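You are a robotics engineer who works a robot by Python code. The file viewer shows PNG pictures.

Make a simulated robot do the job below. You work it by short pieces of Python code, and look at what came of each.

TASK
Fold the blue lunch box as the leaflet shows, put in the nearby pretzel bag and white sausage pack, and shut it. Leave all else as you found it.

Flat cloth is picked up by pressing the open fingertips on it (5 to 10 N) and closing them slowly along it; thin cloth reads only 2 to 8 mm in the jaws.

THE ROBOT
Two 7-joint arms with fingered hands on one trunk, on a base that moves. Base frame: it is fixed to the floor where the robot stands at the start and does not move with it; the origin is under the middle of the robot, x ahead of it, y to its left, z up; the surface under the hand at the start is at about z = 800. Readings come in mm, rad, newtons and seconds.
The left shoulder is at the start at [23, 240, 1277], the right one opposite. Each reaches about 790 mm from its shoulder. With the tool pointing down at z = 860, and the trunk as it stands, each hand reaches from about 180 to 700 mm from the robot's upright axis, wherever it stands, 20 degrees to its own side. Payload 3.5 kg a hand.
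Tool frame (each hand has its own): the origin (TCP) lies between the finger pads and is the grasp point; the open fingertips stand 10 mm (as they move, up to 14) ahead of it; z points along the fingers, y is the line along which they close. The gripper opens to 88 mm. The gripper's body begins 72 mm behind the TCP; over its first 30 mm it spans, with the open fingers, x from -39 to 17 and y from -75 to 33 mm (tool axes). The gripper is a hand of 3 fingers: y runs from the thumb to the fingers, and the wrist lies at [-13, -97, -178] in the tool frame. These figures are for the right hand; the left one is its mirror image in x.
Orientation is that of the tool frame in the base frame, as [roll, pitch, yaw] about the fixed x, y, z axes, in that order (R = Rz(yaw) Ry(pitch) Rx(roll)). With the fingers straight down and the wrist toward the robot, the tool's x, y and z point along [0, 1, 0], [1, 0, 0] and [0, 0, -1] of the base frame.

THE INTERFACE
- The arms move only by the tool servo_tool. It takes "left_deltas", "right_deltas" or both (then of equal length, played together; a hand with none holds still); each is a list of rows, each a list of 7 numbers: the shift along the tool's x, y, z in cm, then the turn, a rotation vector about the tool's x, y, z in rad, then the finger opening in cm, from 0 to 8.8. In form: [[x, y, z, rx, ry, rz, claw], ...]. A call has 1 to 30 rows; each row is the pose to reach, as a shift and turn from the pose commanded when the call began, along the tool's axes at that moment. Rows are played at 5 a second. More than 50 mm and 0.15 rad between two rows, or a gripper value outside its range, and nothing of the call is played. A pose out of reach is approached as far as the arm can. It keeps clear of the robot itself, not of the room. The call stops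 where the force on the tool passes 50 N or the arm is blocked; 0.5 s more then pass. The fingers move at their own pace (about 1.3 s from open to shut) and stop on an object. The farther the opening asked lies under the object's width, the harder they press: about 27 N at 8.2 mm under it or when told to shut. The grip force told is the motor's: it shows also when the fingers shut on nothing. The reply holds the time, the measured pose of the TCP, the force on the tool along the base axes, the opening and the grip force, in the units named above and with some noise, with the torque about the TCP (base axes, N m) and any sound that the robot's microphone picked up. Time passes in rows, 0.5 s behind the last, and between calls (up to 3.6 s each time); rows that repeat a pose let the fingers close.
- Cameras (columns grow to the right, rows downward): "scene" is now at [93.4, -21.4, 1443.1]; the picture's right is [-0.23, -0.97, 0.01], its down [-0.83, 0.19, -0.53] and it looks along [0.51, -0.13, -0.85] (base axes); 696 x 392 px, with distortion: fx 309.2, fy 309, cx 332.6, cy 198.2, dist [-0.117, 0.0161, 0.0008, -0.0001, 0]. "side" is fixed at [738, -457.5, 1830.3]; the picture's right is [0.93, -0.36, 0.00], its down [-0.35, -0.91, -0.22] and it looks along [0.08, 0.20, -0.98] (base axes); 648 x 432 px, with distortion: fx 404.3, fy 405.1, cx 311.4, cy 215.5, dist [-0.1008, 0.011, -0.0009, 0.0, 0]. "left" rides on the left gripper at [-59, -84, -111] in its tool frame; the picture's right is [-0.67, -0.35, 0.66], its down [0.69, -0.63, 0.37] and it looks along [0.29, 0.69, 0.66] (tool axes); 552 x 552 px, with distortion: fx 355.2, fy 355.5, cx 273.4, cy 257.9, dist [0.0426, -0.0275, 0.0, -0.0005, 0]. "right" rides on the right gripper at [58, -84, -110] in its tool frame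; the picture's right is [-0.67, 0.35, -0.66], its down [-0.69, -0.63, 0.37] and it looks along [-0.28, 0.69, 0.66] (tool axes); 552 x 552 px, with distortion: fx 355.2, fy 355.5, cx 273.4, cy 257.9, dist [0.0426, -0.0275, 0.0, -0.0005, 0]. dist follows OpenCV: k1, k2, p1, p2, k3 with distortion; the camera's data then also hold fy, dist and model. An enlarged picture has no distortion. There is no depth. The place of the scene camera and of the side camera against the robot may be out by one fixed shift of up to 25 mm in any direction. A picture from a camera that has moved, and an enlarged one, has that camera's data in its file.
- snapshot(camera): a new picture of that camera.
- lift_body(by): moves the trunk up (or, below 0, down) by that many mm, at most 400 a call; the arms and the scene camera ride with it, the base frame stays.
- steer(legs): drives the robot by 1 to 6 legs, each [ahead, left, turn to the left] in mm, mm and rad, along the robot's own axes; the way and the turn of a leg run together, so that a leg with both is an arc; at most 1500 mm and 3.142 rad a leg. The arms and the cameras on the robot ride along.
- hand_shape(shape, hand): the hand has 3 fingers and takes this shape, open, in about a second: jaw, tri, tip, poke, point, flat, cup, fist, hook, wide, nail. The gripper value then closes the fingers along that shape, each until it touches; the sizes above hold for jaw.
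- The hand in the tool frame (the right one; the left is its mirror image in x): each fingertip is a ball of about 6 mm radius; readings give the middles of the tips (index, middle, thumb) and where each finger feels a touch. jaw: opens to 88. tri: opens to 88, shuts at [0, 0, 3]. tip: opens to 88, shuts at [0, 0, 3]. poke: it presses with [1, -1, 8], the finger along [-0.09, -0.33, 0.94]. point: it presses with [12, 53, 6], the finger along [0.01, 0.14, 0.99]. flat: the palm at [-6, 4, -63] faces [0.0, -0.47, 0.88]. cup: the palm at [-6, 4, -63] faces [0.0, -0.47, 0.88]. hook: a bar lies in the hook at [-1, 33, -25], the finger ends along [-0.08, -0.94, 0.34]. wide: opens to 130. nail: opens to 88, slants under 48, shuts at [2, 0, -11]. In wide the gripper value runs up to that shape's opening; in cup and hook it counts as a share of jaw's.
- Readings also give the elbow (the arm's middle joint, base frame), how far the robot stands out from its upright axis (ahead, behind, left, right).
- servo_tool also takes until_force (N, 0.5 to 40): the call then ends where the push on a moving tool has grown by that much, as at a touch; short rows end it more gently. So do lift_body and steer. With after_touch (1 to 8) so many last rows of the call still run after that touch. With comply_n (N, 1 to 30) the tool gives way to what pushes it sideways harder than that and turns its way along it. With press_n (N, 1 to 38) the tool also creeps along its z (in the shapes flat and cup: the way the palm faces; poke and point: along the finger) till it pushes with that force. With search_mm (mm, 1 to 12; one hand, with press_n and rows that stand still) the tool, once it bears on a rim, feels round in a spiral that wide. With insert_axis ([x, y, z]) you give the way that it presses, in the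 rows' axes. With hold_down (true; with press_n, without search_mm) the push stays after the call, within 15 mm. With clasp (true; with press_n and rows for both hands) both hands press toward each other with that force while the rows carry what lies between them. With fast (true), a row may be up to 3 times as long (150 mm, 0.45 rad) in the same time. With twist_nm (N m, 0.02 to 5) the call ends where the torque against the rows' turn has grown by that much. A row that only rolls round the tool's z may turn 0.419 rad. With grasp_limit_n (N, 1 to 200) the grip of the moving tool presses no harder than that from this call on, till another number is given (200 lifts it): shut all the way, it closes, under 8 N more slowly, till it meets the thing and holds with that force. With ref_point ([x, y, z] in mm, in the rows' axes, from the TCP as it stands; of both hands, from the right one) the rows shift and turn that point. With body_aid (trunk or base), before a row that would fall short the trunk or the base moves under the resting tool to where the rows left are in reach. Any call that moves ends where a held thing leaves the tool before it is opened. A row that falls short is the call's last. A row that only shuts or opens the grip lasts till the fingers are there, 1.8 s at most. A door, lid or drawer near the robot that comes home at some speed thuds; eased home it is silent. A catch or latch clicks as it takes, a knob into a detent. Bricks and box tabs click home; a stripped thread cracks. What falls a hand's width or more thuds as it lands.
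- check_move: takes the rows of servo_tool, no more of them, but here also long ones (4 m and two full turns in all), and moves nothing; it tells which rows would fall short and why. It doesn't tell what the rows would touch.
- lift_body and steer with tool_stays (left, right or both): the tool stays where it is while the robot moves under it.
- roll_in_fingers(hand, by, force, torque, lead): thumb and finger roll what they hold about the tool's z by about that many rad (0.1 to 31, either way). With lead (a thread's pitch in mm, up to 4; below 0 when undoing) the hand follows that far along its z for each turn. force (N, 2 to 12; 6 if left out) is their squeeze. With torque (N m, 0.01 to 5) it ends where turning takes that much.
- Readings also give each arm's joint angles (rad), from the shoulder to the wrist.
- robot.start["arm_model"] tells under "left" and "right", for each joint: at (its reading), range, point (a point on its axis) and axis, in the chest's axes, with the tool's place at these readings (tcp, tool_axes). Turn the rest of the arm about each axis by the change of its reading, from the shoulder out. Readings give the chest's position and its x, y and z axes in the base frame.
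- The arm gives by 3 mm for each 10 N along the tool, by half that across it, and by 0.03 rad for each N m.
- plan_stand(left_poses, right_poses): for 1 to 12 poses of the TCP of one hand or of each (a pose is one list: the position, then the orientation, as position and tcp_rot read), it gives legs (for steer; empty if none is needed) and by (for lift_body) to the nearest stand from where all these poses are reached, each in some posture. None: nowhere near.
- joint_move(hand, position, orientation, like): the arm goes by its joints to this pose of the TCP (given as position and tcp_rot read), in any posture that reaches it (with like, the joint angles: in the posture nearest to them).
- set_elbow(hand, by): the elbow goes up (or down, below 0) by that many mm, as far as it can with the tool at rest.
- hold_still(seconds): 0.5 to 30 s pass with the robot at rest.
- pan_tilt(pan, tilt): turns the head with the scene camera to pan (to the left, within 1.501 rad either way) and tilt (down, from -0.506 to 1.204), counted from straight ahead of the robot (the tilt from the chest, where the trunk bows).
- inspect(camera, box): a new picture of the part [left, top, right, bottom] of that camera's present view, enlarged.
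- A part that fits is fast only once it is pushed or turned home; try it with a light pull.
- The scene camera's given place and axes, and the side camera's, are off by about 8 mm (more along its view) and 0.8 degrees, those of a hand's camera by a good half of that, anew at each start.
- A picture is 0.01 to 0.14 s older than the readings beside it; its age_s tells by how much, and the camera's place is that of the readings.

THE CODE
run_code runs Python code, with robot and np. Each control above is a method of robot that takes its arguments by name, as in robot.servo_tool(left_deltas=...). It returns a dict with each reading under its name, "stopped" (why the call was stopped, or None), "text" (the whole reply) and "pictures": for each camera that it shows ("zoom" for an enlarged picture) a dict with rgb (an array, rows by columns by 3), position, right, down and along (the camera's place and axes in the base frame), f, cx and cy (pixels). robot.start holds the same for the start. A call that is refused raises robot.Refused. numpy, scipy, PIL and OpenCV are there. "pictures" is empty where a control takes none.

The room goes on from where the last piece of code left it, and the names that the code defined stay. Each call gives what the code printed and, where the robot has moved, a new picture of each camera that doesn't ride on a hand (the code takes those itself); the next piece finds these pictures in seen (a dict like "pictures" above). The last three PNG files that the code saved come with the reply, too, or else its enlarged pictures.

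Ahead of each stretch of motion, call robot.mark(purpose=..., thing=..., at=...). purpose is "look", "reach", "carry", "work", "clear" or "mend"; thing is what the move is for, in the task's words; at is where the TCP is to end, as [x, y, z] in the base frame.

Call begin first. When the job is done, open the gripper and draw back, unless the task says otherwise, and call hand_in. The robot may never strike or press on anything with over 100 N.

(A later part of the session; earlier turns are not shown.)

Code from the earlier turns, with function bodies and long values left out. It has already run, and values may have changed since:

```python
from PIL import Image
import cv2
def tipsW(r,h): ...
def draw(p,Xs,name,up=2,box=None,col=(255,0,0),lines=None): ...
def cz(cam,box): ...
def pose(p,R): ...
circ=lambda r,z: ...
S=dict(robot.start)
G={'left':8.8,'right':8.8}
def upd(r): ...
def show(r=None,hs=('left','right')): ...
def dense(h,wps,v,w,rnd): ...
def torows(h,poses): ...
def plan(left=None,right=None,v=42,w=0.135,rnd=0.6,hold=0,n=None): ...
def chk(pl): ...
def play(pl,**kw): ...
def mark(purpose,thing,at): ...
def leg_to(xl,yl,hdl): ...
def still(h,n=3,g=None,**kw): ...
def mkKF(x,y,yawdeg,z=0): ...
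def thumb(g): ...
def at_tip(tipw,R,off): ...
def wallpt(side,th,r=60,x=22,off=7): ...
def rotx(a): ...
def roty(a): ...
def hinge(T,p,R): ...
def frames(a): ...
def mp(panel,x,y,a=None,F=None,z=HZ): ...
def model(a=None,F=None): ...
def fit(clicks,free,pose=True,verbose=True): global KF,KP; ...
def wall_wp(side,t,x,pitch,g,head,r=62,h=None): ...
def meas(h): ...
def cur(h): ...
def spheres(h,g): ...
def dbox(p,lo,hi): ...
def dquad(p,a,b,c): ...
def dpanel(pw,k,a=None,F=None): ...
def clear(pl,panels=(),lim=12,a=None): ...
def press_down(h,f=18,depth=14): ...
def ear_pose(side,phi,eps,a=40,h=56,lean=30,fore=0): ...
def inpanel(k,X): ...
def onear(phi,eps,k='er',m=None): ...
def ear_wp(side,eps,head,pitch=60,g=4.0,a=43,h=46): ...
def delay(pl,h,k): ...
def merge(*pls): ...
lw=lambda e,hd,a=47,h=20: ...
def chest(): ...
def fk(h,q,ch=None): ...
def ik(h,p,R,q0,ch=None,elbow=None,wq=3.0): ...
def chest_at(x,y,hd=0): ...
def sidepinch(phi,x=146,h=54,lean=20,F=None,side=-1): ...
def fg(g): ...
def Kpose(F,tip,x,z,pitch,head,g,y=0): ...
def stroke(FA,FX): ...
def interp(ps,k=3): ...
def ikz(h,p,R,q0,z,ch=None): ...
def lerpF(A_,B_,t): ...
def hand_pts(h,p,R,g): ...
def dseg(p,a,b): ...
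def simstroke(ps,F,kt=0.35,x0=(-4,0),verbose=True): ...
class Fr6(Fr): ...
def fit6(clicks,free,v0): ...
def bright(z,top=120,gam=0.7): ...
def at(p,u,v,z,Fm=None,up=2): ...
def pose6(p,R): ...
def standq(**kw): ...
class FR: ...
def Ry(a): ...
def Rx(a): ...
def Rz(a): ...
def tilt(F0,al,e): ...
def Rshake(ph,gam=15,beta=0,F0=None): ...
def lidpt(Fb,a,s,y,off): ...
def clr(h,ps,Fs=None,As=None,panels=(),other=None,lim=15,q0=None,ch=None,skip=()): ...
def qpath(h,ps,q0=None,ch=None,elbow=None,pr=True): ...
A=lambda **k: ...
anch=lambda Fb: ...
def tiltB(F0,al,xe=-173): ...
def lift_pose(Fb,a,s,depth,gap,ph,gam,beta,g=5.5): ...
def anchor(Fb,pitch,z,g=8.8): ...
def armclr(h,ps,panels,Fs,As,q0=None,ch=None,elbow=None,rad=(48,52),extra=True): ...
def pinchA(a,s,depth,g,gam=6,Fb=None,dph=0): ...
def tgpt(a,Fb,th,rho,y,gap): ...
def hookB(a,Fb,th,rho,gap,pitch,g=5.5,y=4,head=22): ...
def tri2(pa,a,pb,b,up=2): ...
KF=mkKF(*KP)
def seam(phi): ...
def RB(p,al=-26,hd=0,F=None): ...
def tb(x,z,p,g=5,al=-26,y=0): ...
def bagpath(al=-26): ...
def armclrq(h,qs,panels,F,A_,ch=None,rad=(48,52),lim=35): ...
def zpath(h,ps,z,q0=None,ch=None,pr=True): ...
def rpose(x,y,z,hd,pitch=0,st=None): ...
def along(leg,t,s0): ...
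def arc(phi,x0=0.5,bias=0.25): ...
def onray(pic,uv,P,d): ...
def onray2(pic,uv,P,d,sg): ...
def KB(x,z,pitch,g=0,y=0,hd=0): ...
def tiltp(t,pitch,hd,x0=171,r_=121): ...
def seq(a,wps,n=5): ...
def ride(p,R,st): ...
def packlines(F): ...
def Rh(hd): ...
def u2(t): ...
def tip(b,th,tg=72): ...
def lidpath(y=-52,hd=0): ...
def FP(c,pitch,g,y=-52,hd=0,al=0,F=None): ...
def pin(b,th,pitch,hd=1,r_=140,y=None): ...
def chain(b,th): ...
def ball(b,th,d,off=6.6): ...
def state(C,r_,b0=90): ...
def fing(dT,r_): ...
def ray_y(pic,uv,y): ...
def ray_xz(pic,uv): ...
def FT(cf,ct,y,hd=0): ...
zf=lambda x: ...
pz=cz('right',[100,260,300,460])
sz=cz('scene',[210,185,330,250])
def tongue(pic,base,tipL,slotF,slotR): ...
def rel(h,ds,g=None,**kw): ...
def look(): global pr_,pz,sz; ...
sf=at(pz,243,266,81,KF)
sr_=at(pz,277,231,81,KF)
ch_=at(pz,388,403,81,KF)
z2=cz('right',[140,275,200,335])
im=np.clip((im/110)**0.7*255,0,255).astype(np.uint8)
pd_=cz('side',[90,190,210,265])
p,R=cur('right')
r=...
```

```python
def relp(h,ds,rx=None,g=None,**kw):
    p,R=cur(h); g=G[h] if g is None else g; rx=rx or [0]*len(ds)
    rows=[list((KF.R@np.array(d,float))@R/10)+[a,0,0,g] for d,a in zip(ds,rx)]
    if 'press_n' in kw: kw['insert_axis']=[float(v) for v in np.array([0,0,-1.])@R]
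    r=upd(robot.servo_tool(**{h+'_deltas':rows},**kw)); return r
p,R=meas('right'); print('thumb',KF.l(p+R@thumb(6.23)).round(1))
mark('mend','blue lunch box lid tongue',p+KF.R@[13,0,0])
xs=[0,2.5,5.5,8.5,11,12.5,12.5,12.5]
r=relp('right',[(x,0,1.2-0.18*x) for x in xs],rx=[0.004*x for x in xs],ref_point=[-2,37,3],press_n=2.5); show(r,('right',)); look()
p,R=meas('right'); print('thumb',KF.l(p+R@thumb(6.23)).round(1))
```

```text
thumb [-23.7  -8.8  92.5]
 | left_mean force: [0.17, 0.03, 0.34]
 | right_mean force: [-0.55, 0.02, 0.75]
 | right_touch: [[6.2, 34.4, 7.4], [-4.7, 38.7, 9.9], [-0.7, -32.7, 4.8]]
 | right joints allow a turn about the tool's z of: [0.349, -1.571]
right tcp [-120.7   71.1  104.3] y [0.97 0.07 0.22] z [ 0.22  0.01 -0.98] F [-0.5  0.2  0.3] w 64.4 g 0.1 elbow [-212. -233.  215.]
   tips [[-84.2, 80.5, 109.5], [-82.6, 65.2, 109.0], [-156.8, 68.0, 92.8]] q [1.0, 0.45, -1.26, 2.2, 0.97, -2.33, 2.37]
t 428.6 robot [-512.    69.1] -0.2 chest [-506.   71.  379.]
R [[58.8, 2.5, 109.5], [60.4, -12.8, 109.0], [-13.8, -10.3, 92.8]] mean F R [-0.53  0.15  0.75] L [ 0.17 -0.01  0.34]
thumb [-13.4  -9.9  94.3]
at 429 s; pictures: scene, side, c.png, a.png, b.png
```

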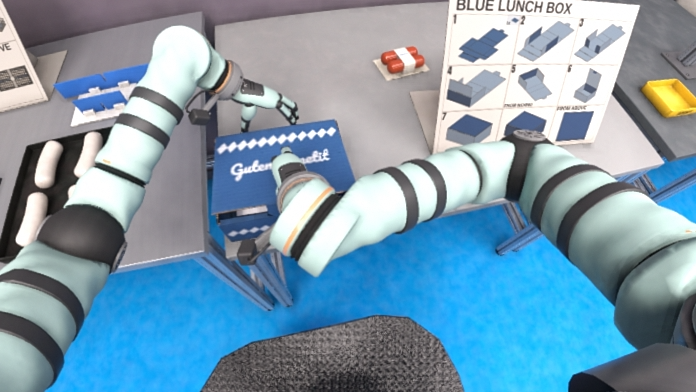

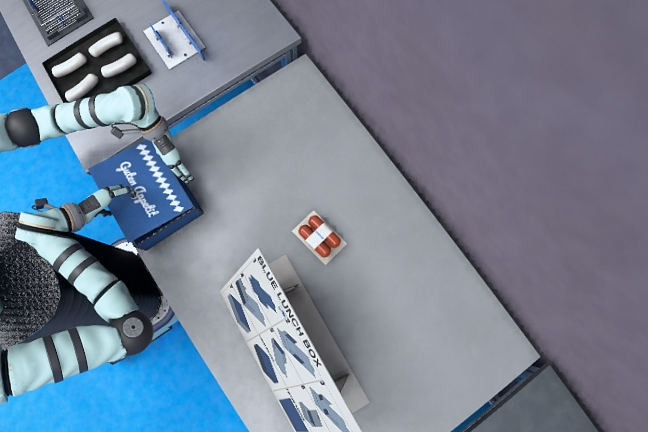

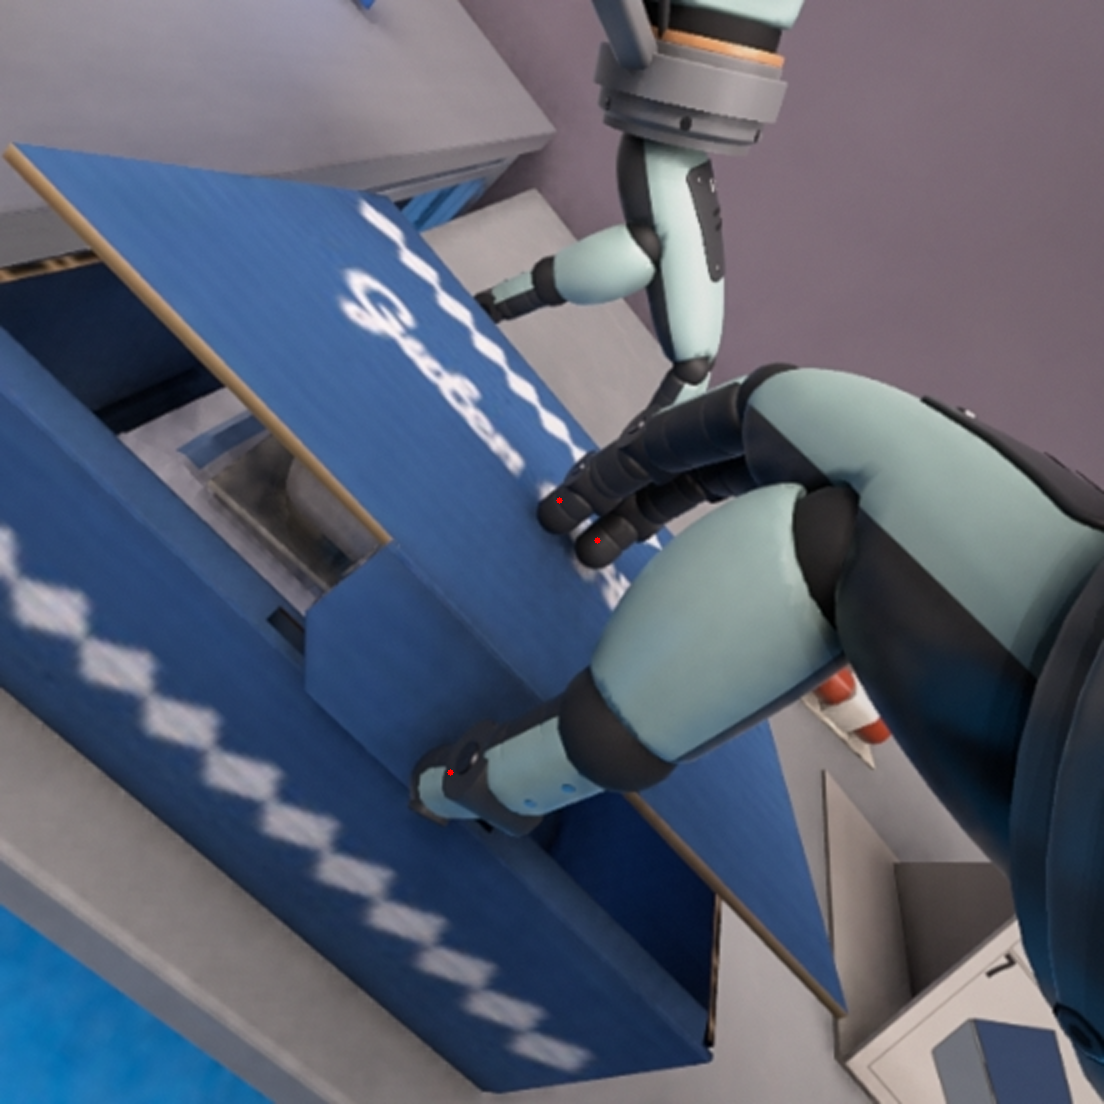

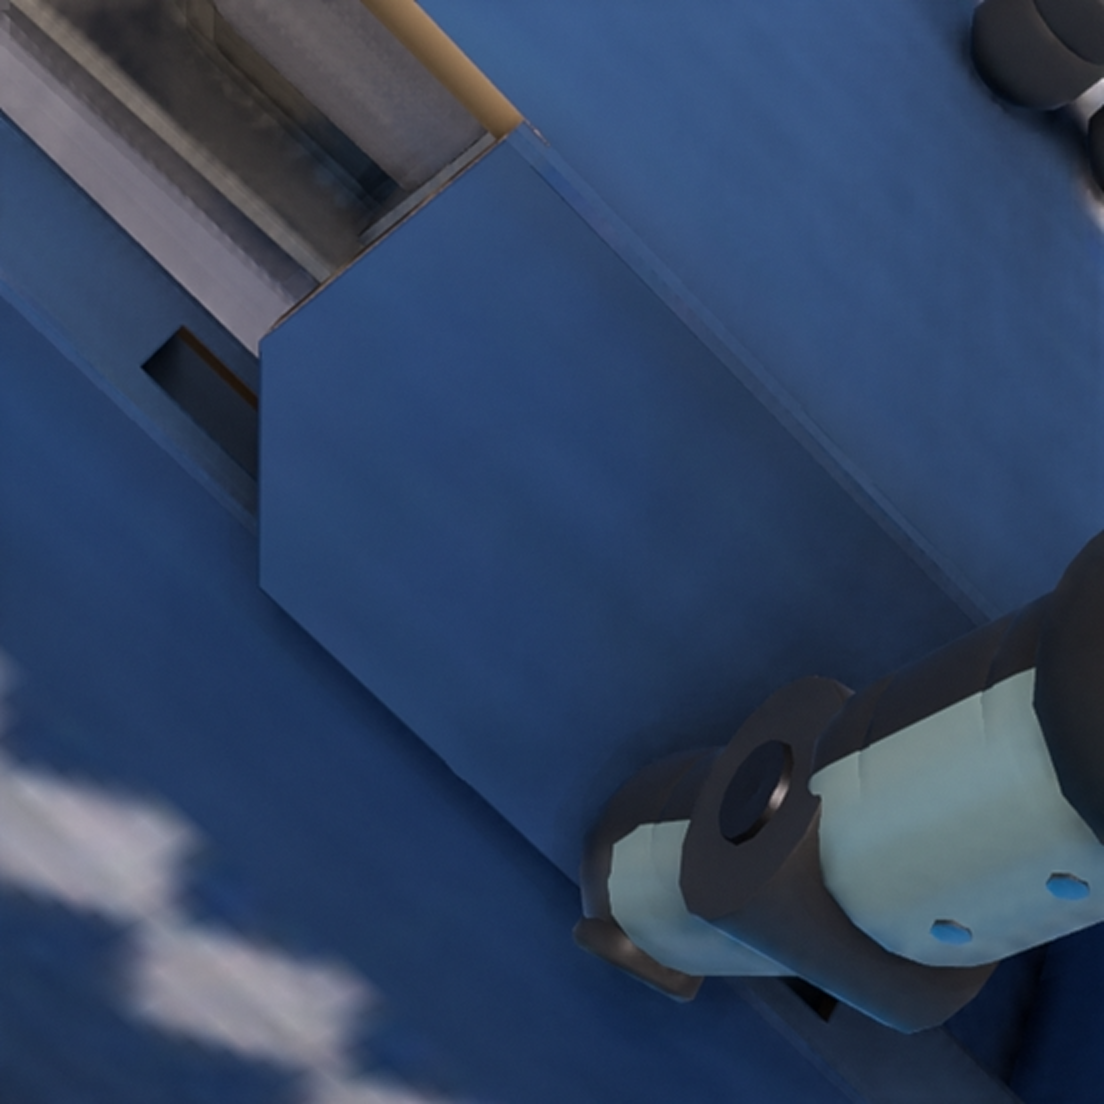

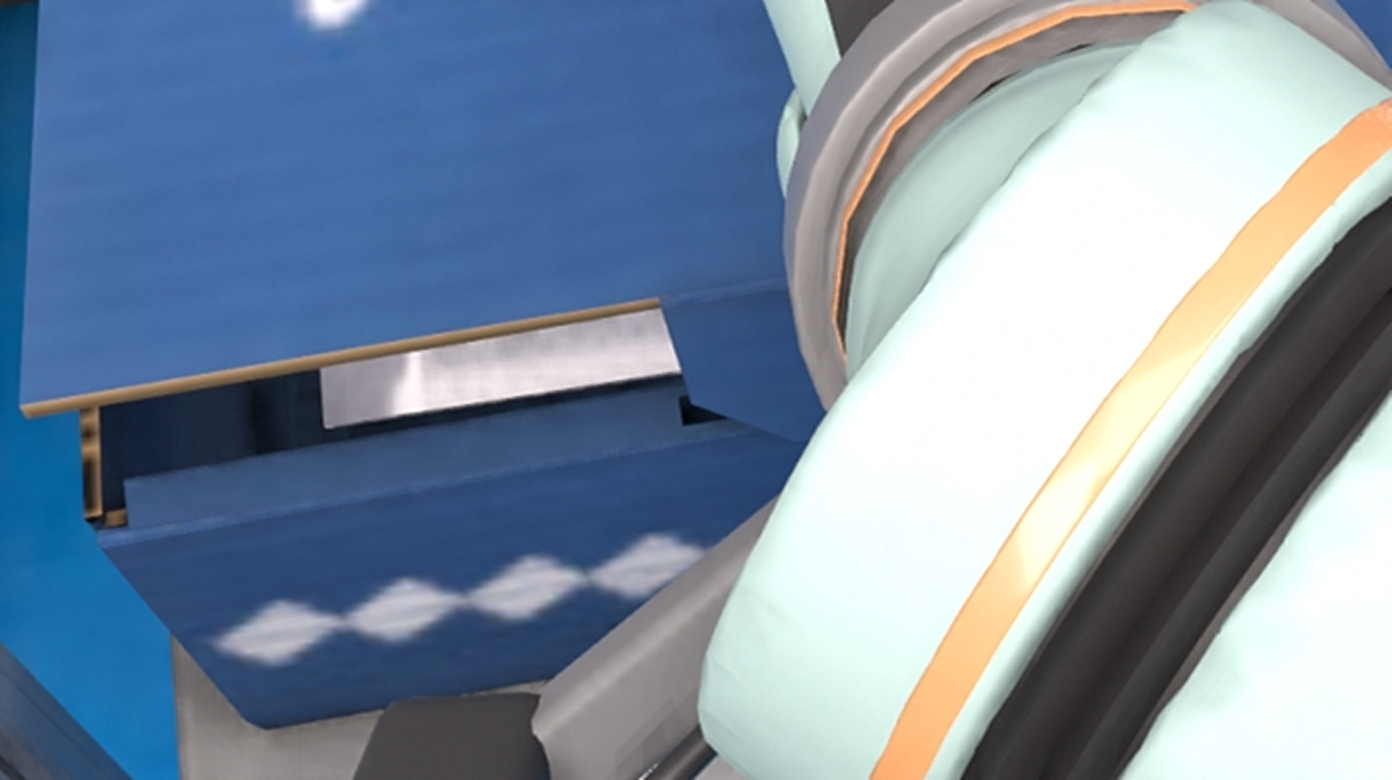

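```python
sf=at(pz,141,367,81,KF); sr_=at(pz,182,326,81,KF); print(sf.round(1),sr_.round(1))
sf2=at(sz,684,425,81,KF); print(sf2.round(1))
for z in (113,114,115,116): print('base',z,(at(pz,508,137,z,KF)-sf).round(1),(at(sz,662,308,z,KF)-sf2).round(1))
for z in (79,80,81,82,83): print('tip',z,(at(pz,260,584,z,KF)-sf).round(1),(at(sz,793,441,z,KF)-sf2).round(1))
print('left',KF.l(tipsW(S,'left')).round(1))
```

```text
[-7.4 33.  81. ] [-3.  32.9 81. ]
[-8.1 35.6 81. ]
base 113 [ 2.6 -3.2 32. ] [ 2.  -2.6 32. ]
base 114 [ 1.4 -3.1 33. ] [ 1.5 -2.7 33. ]
base 115 [ 0.3 -2.9 34. ] [ 1.  -2.8 34. ]
base 116 [-0.9 -2.8 35. ] [ 0.4 -2.9 35. ]
tip 79 [ -4.2 -14.7  -2. ] [ -4.6 -14.3  -2. ]
tip 80 [ -4.9 -14.5  -1. ] [ -5.1 -14.3  -1. ]
tip 81 [ -5.7 -14.3   0. ] [ -5.5 -14.4   0. ]
tip 82 [ -6.4 -14.1   1. ] [ -6.  -14.5   1. ]
tip 83 [ -7.2 -13.9   2. ] [ -6.5 -14.5   2. ]
left [[184.9 -36.3  62.2]
 [199.2 -36.1  60. ]
 [185.2  60.5  63.7]]
at 429 s; pictures: none, as the robot has not moved
```

```python
look()
```

```text
R [[58.8, 2.5, 109.5], [60.4, -12.8, 109.0], [-13.8, -10.3, 92.8]] mean F R [-0.53  0.15  0.75] L [ 0.17 -0.01  0.34]
at 429 s; pictures: c.png, a.png, b.png
```

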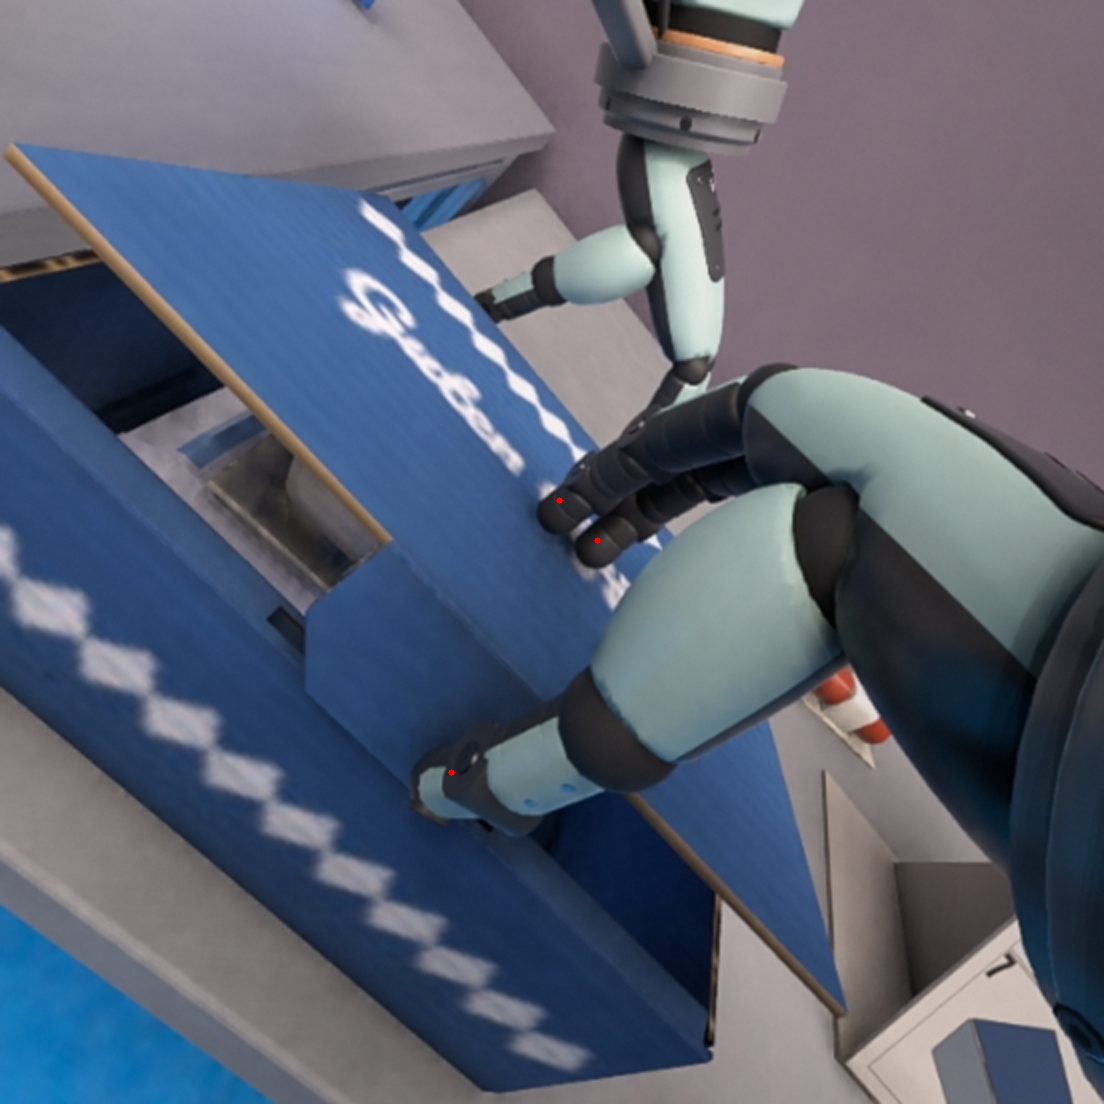

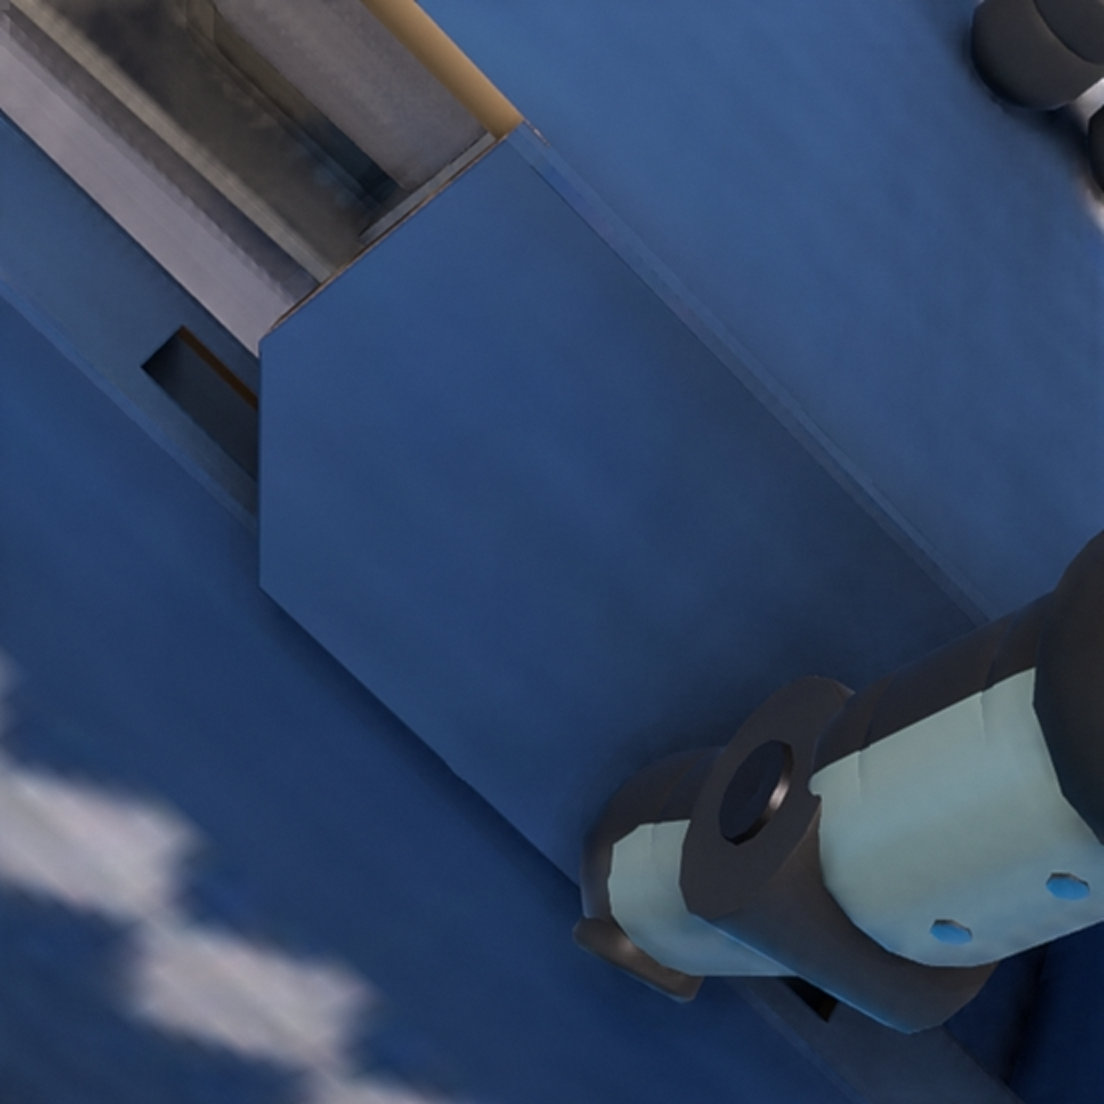

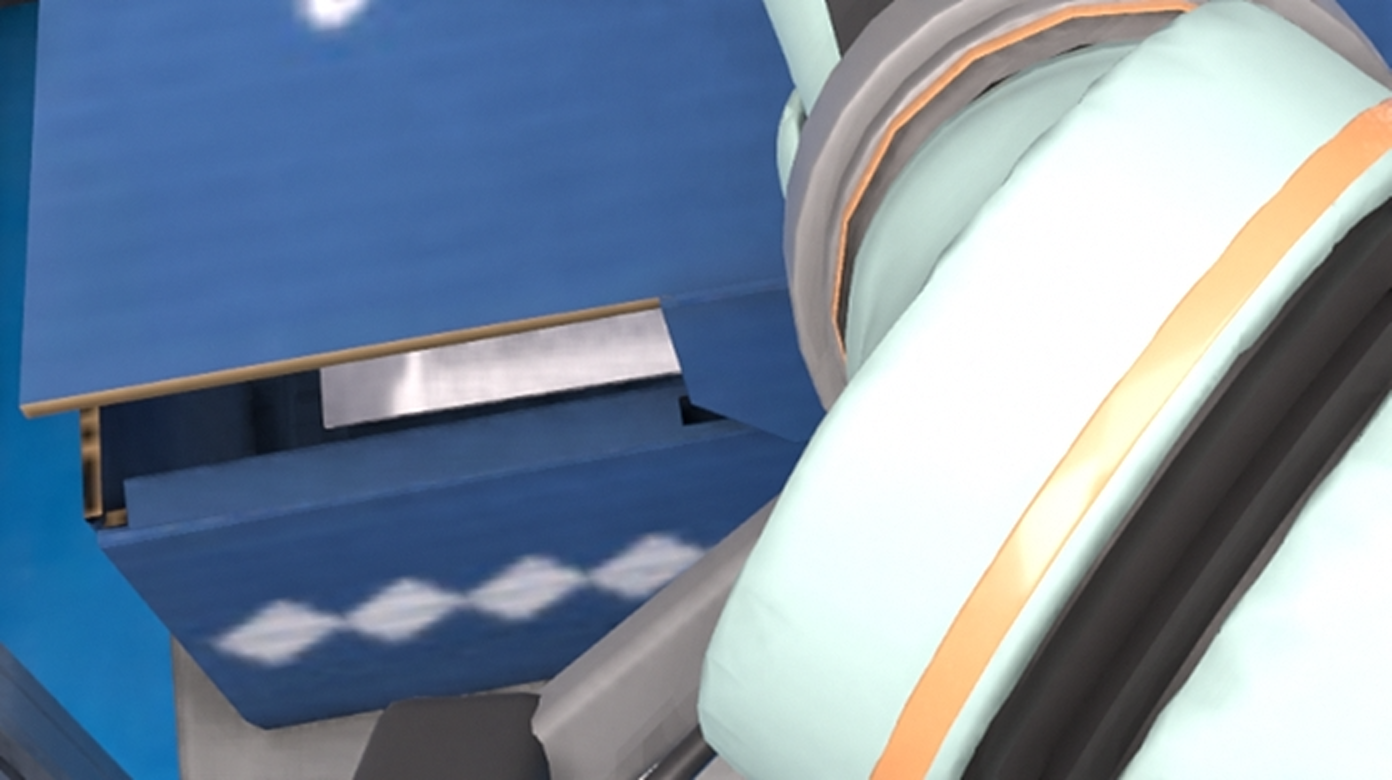

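```python
def rel2(dl,dr,**kw):
    a={}
    for h,ds in(('left',dl),('right',dr)):
        if ds is None: continue
        p,R=cur(h); a[h+'_deltas']=[list((KF.R@np.array(d,float))@R/10)+[0,0,0,G[h]] for d in ds]
    return upd(robot.servo_tool(**a,**kw))
def tipm(t1,s1,t2=None,s2=None,zs=(79,80,81,82,83,84,85,86)):
    a=at(pz,*s1,81,KF); print('slot hand',a.round(1))
    b=at(sz,*s2,81,KF) if s2 else None
    for z in zs:
        print(z,(at(pz,*t1,z,KF)-a).round(1)[:2], (at(sz,*t2,z,KF)-b).round(1)[:2] if t2 else '')
tipm((260,585),(141,366),(800,442),(682,425))
mark('work','lid tongue of the blue lunch box',cur('right')[0]+KF.R@np.array([2.5,0,2.2]))
r=rel2([(-1.5,0,0),(-3,0,0),(-4.5,0,0),(-5.3,0,0),(-5.3,0,0),(-5.3,0,0),(-5.3,0,0)],
       [(0,0,1.5),(0.3,0,2.6),(1.2,0,2.6),(2.2,0,2.4),(2.5,0,2.2),(2.5,0,2.2),(2.5,0,2.2)])
print(r.get('stopped')); look()
```

```text
slot hand [-7.4 33.  81. ]
79 [ -4.3 -14.8] [ -5.  -15.5]
80 [ -5.  -14.6] [ -5.5 -15.5]
81 [ -5.8 -14.4] [ -6.  -15.6]
82 [ -6.6 -14.1] [ -6.4 -15.7]
83 [ -7.3 -13.9] [ -6.9 -15.7]
84 [ -8.1 -13.7] [ -7.3 -15.8]
85 [ -8.8 -13.5] [ -7.8 -15.9]
86 [ -9.6 -13.3] [ -8.3 -15.9]
None
R [[60.5, 3.2, 112.7], [60.9, -12.4, 112.2], [-12.1, -9.6, 96.1]] mean F R [-0.58  0.14  1.06] L [ 1.2  -0.07  0.  ]
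at 431 s; pictures: scene, side, c.png, a.png, b.png
```

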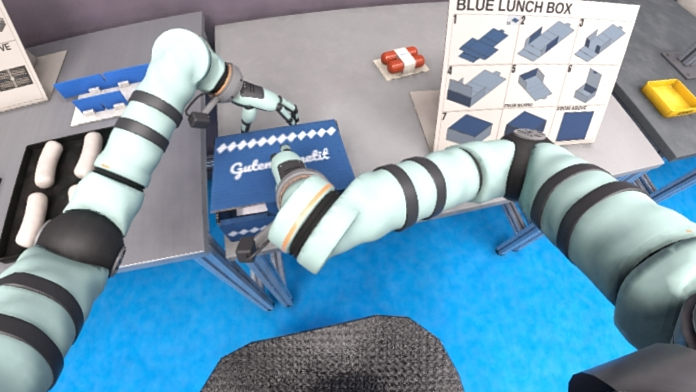

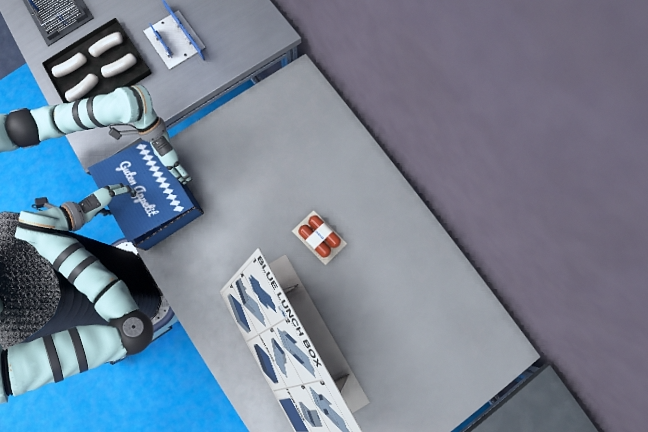

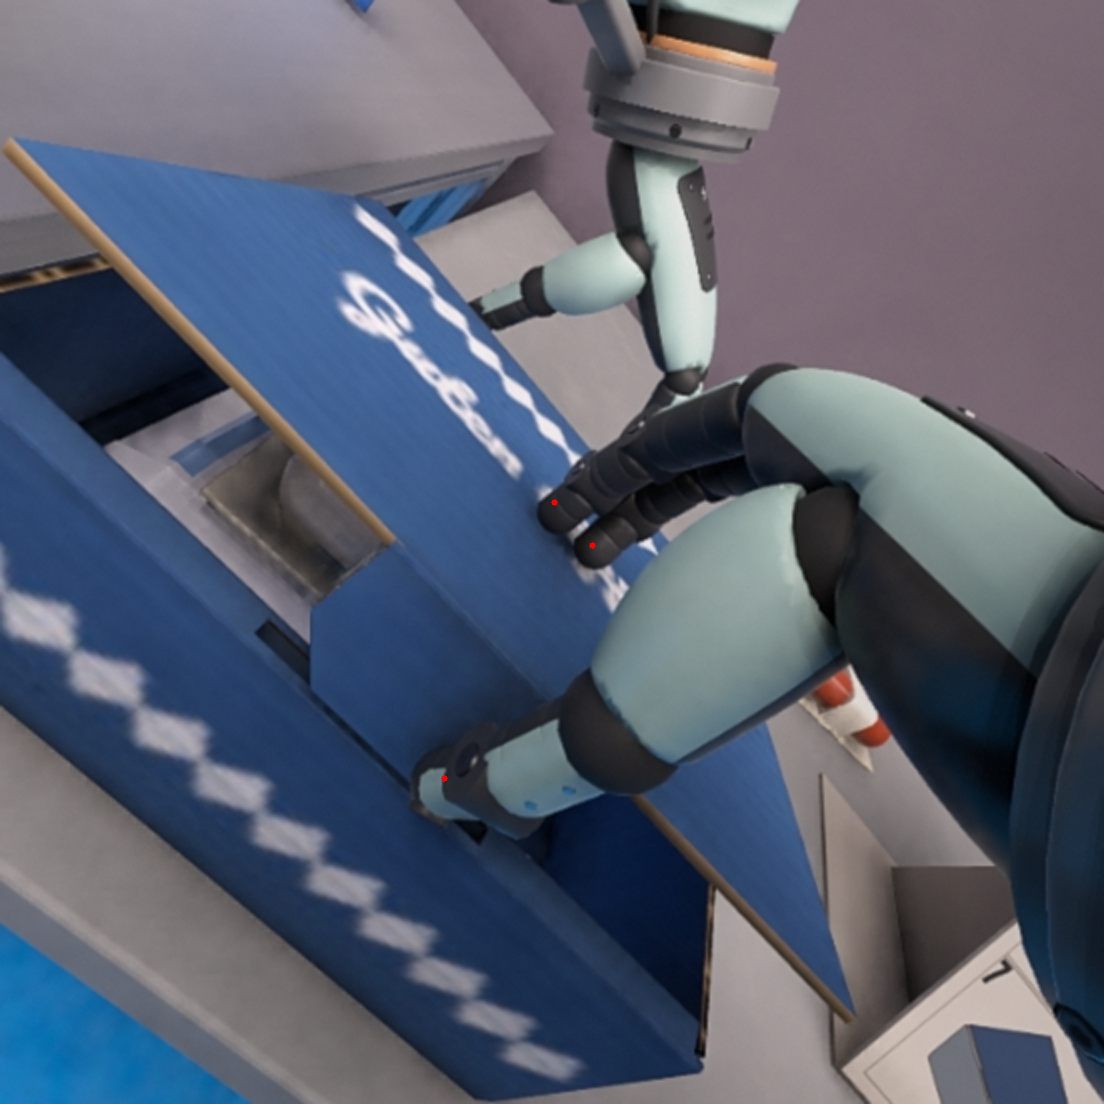

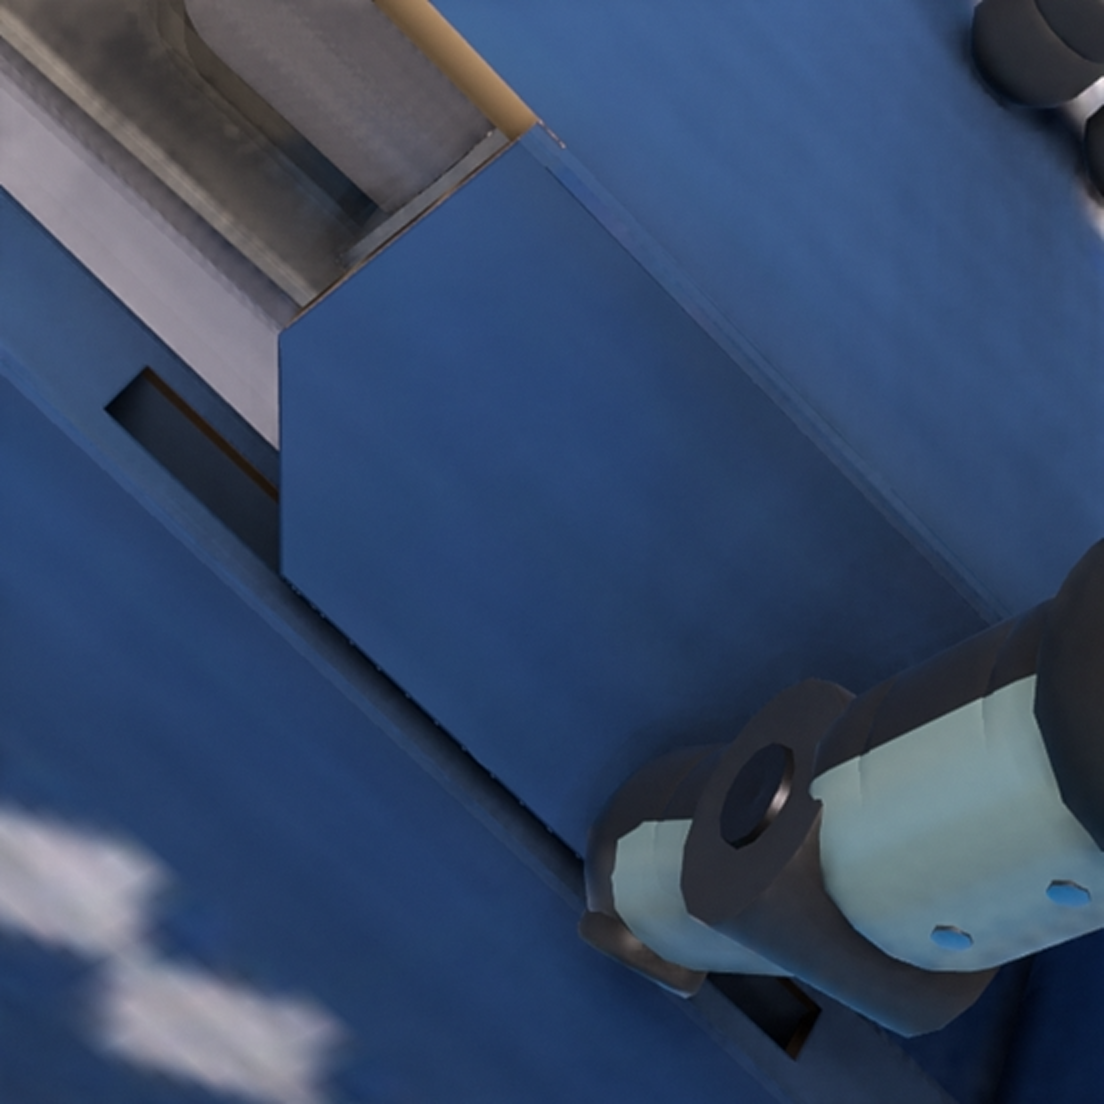

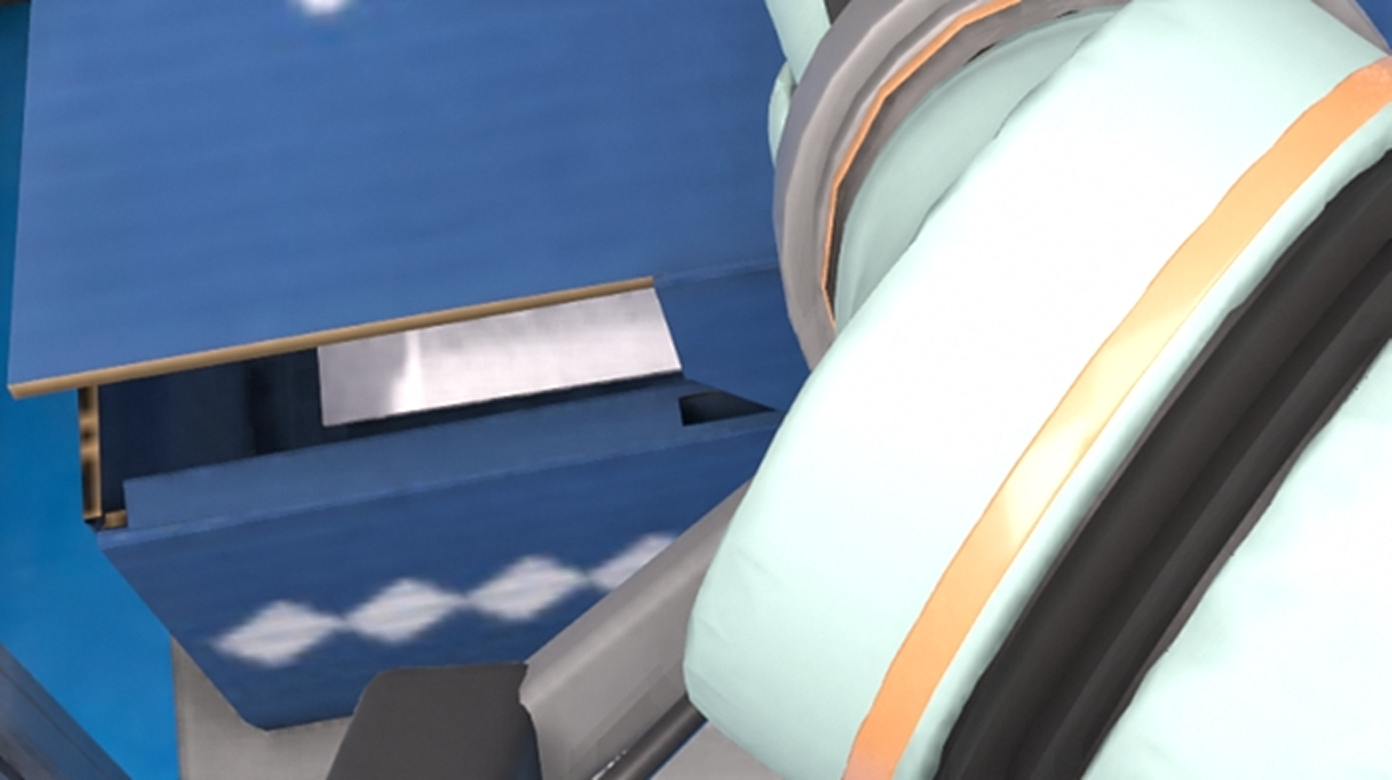

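```python
tipm((280,575),(105,408),(781,410),(682,425))
for z in (112,114,116,118,120):
    print('base',z,(at(pz,520,138,z,KF)-at(pz,105,408,81,KF)).round(1),(at(sz,654,288,z,KF)-at(sz,682,425,81,KF)).round(1))
print('slot right end',at(pz,795,1060,81,KF).round(1),at(pz,820,1010,81,KF).round(1),'rear left',at(pz,148,367,81,KF).round(1))
```

```text
slot hand [-5.1 32.5 81. ]
79 [  1.2 -15.7] [  0.4 -13.5]
80 [  0.4 -15.5] [ -0.1 -13.6]
81 [ -0.3 -15.3] [ -0.6 -13.7]
82 [ -1.1 -15. ] [ -1.1 -13.8]
83 [ -1.9 -14.8] [ -1.5 -13.8]
84 [ -2.6 -14.6] [ -2.  -13.9]
85 [ -3.4 -14.4] [ -2.5 -14. ]
86 [ -4.2 -14.2] [ -3.  -14.1]
base 112 [ 9.7 -4.1 31. ] [ 5.6 -2.1 31. ]
base 114 [ 7.4 -3.8 33. ] [ 4.5 -2.3 33. ]
base 116 [ 5.1 -3.5 35. ] [ 3.5 -2.5 35. ]
base 118 [ 2.8 -3.1 37. ] [ 2.4 -2.7 37. ]
base 120 [ 0.5 -2.8 39. ] [ 1.4 -2.9 39. ]
slot right end [ -6.1 -31.8  81. ] [ -1.7 -32.3  81. ] rear left [-0.6 32.3 81. ]
at 431 s; pictures: none, as the robot has not moved
```

```python
mark('work','lid tongue into the slot of the blue lunch box',cur('right')[0]+KF.R@np.array([2.4,0,-4.3]))
r=rel('right',[(0,0,-1.2),(0,0,-2.2),(0.2,0,-2.7),(0.6,0,-2.9),(1.0,0,-3.1),(1.4,0,-3.3),(1.8,0,-3.6),(2.1,0,-3.9),(2.4,0,-4.3),(2.4,0,-4.3),(2.4,0,-4.3)])
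print(r.get('stopped'),[l for l in r['text'].split('\n') if 'heard' in l]); look()
```

```text
None []
R [[62.5, 0.4, 110.7], [63.7, -13.9, 110.1], [-11.4, -10.8, 93.6]] mean F R [-3.09 -1.16  6.15] L [1.26 0.59 0.48]
at 435 s; pictures: scene, side, c.png, a.png, b.png
```

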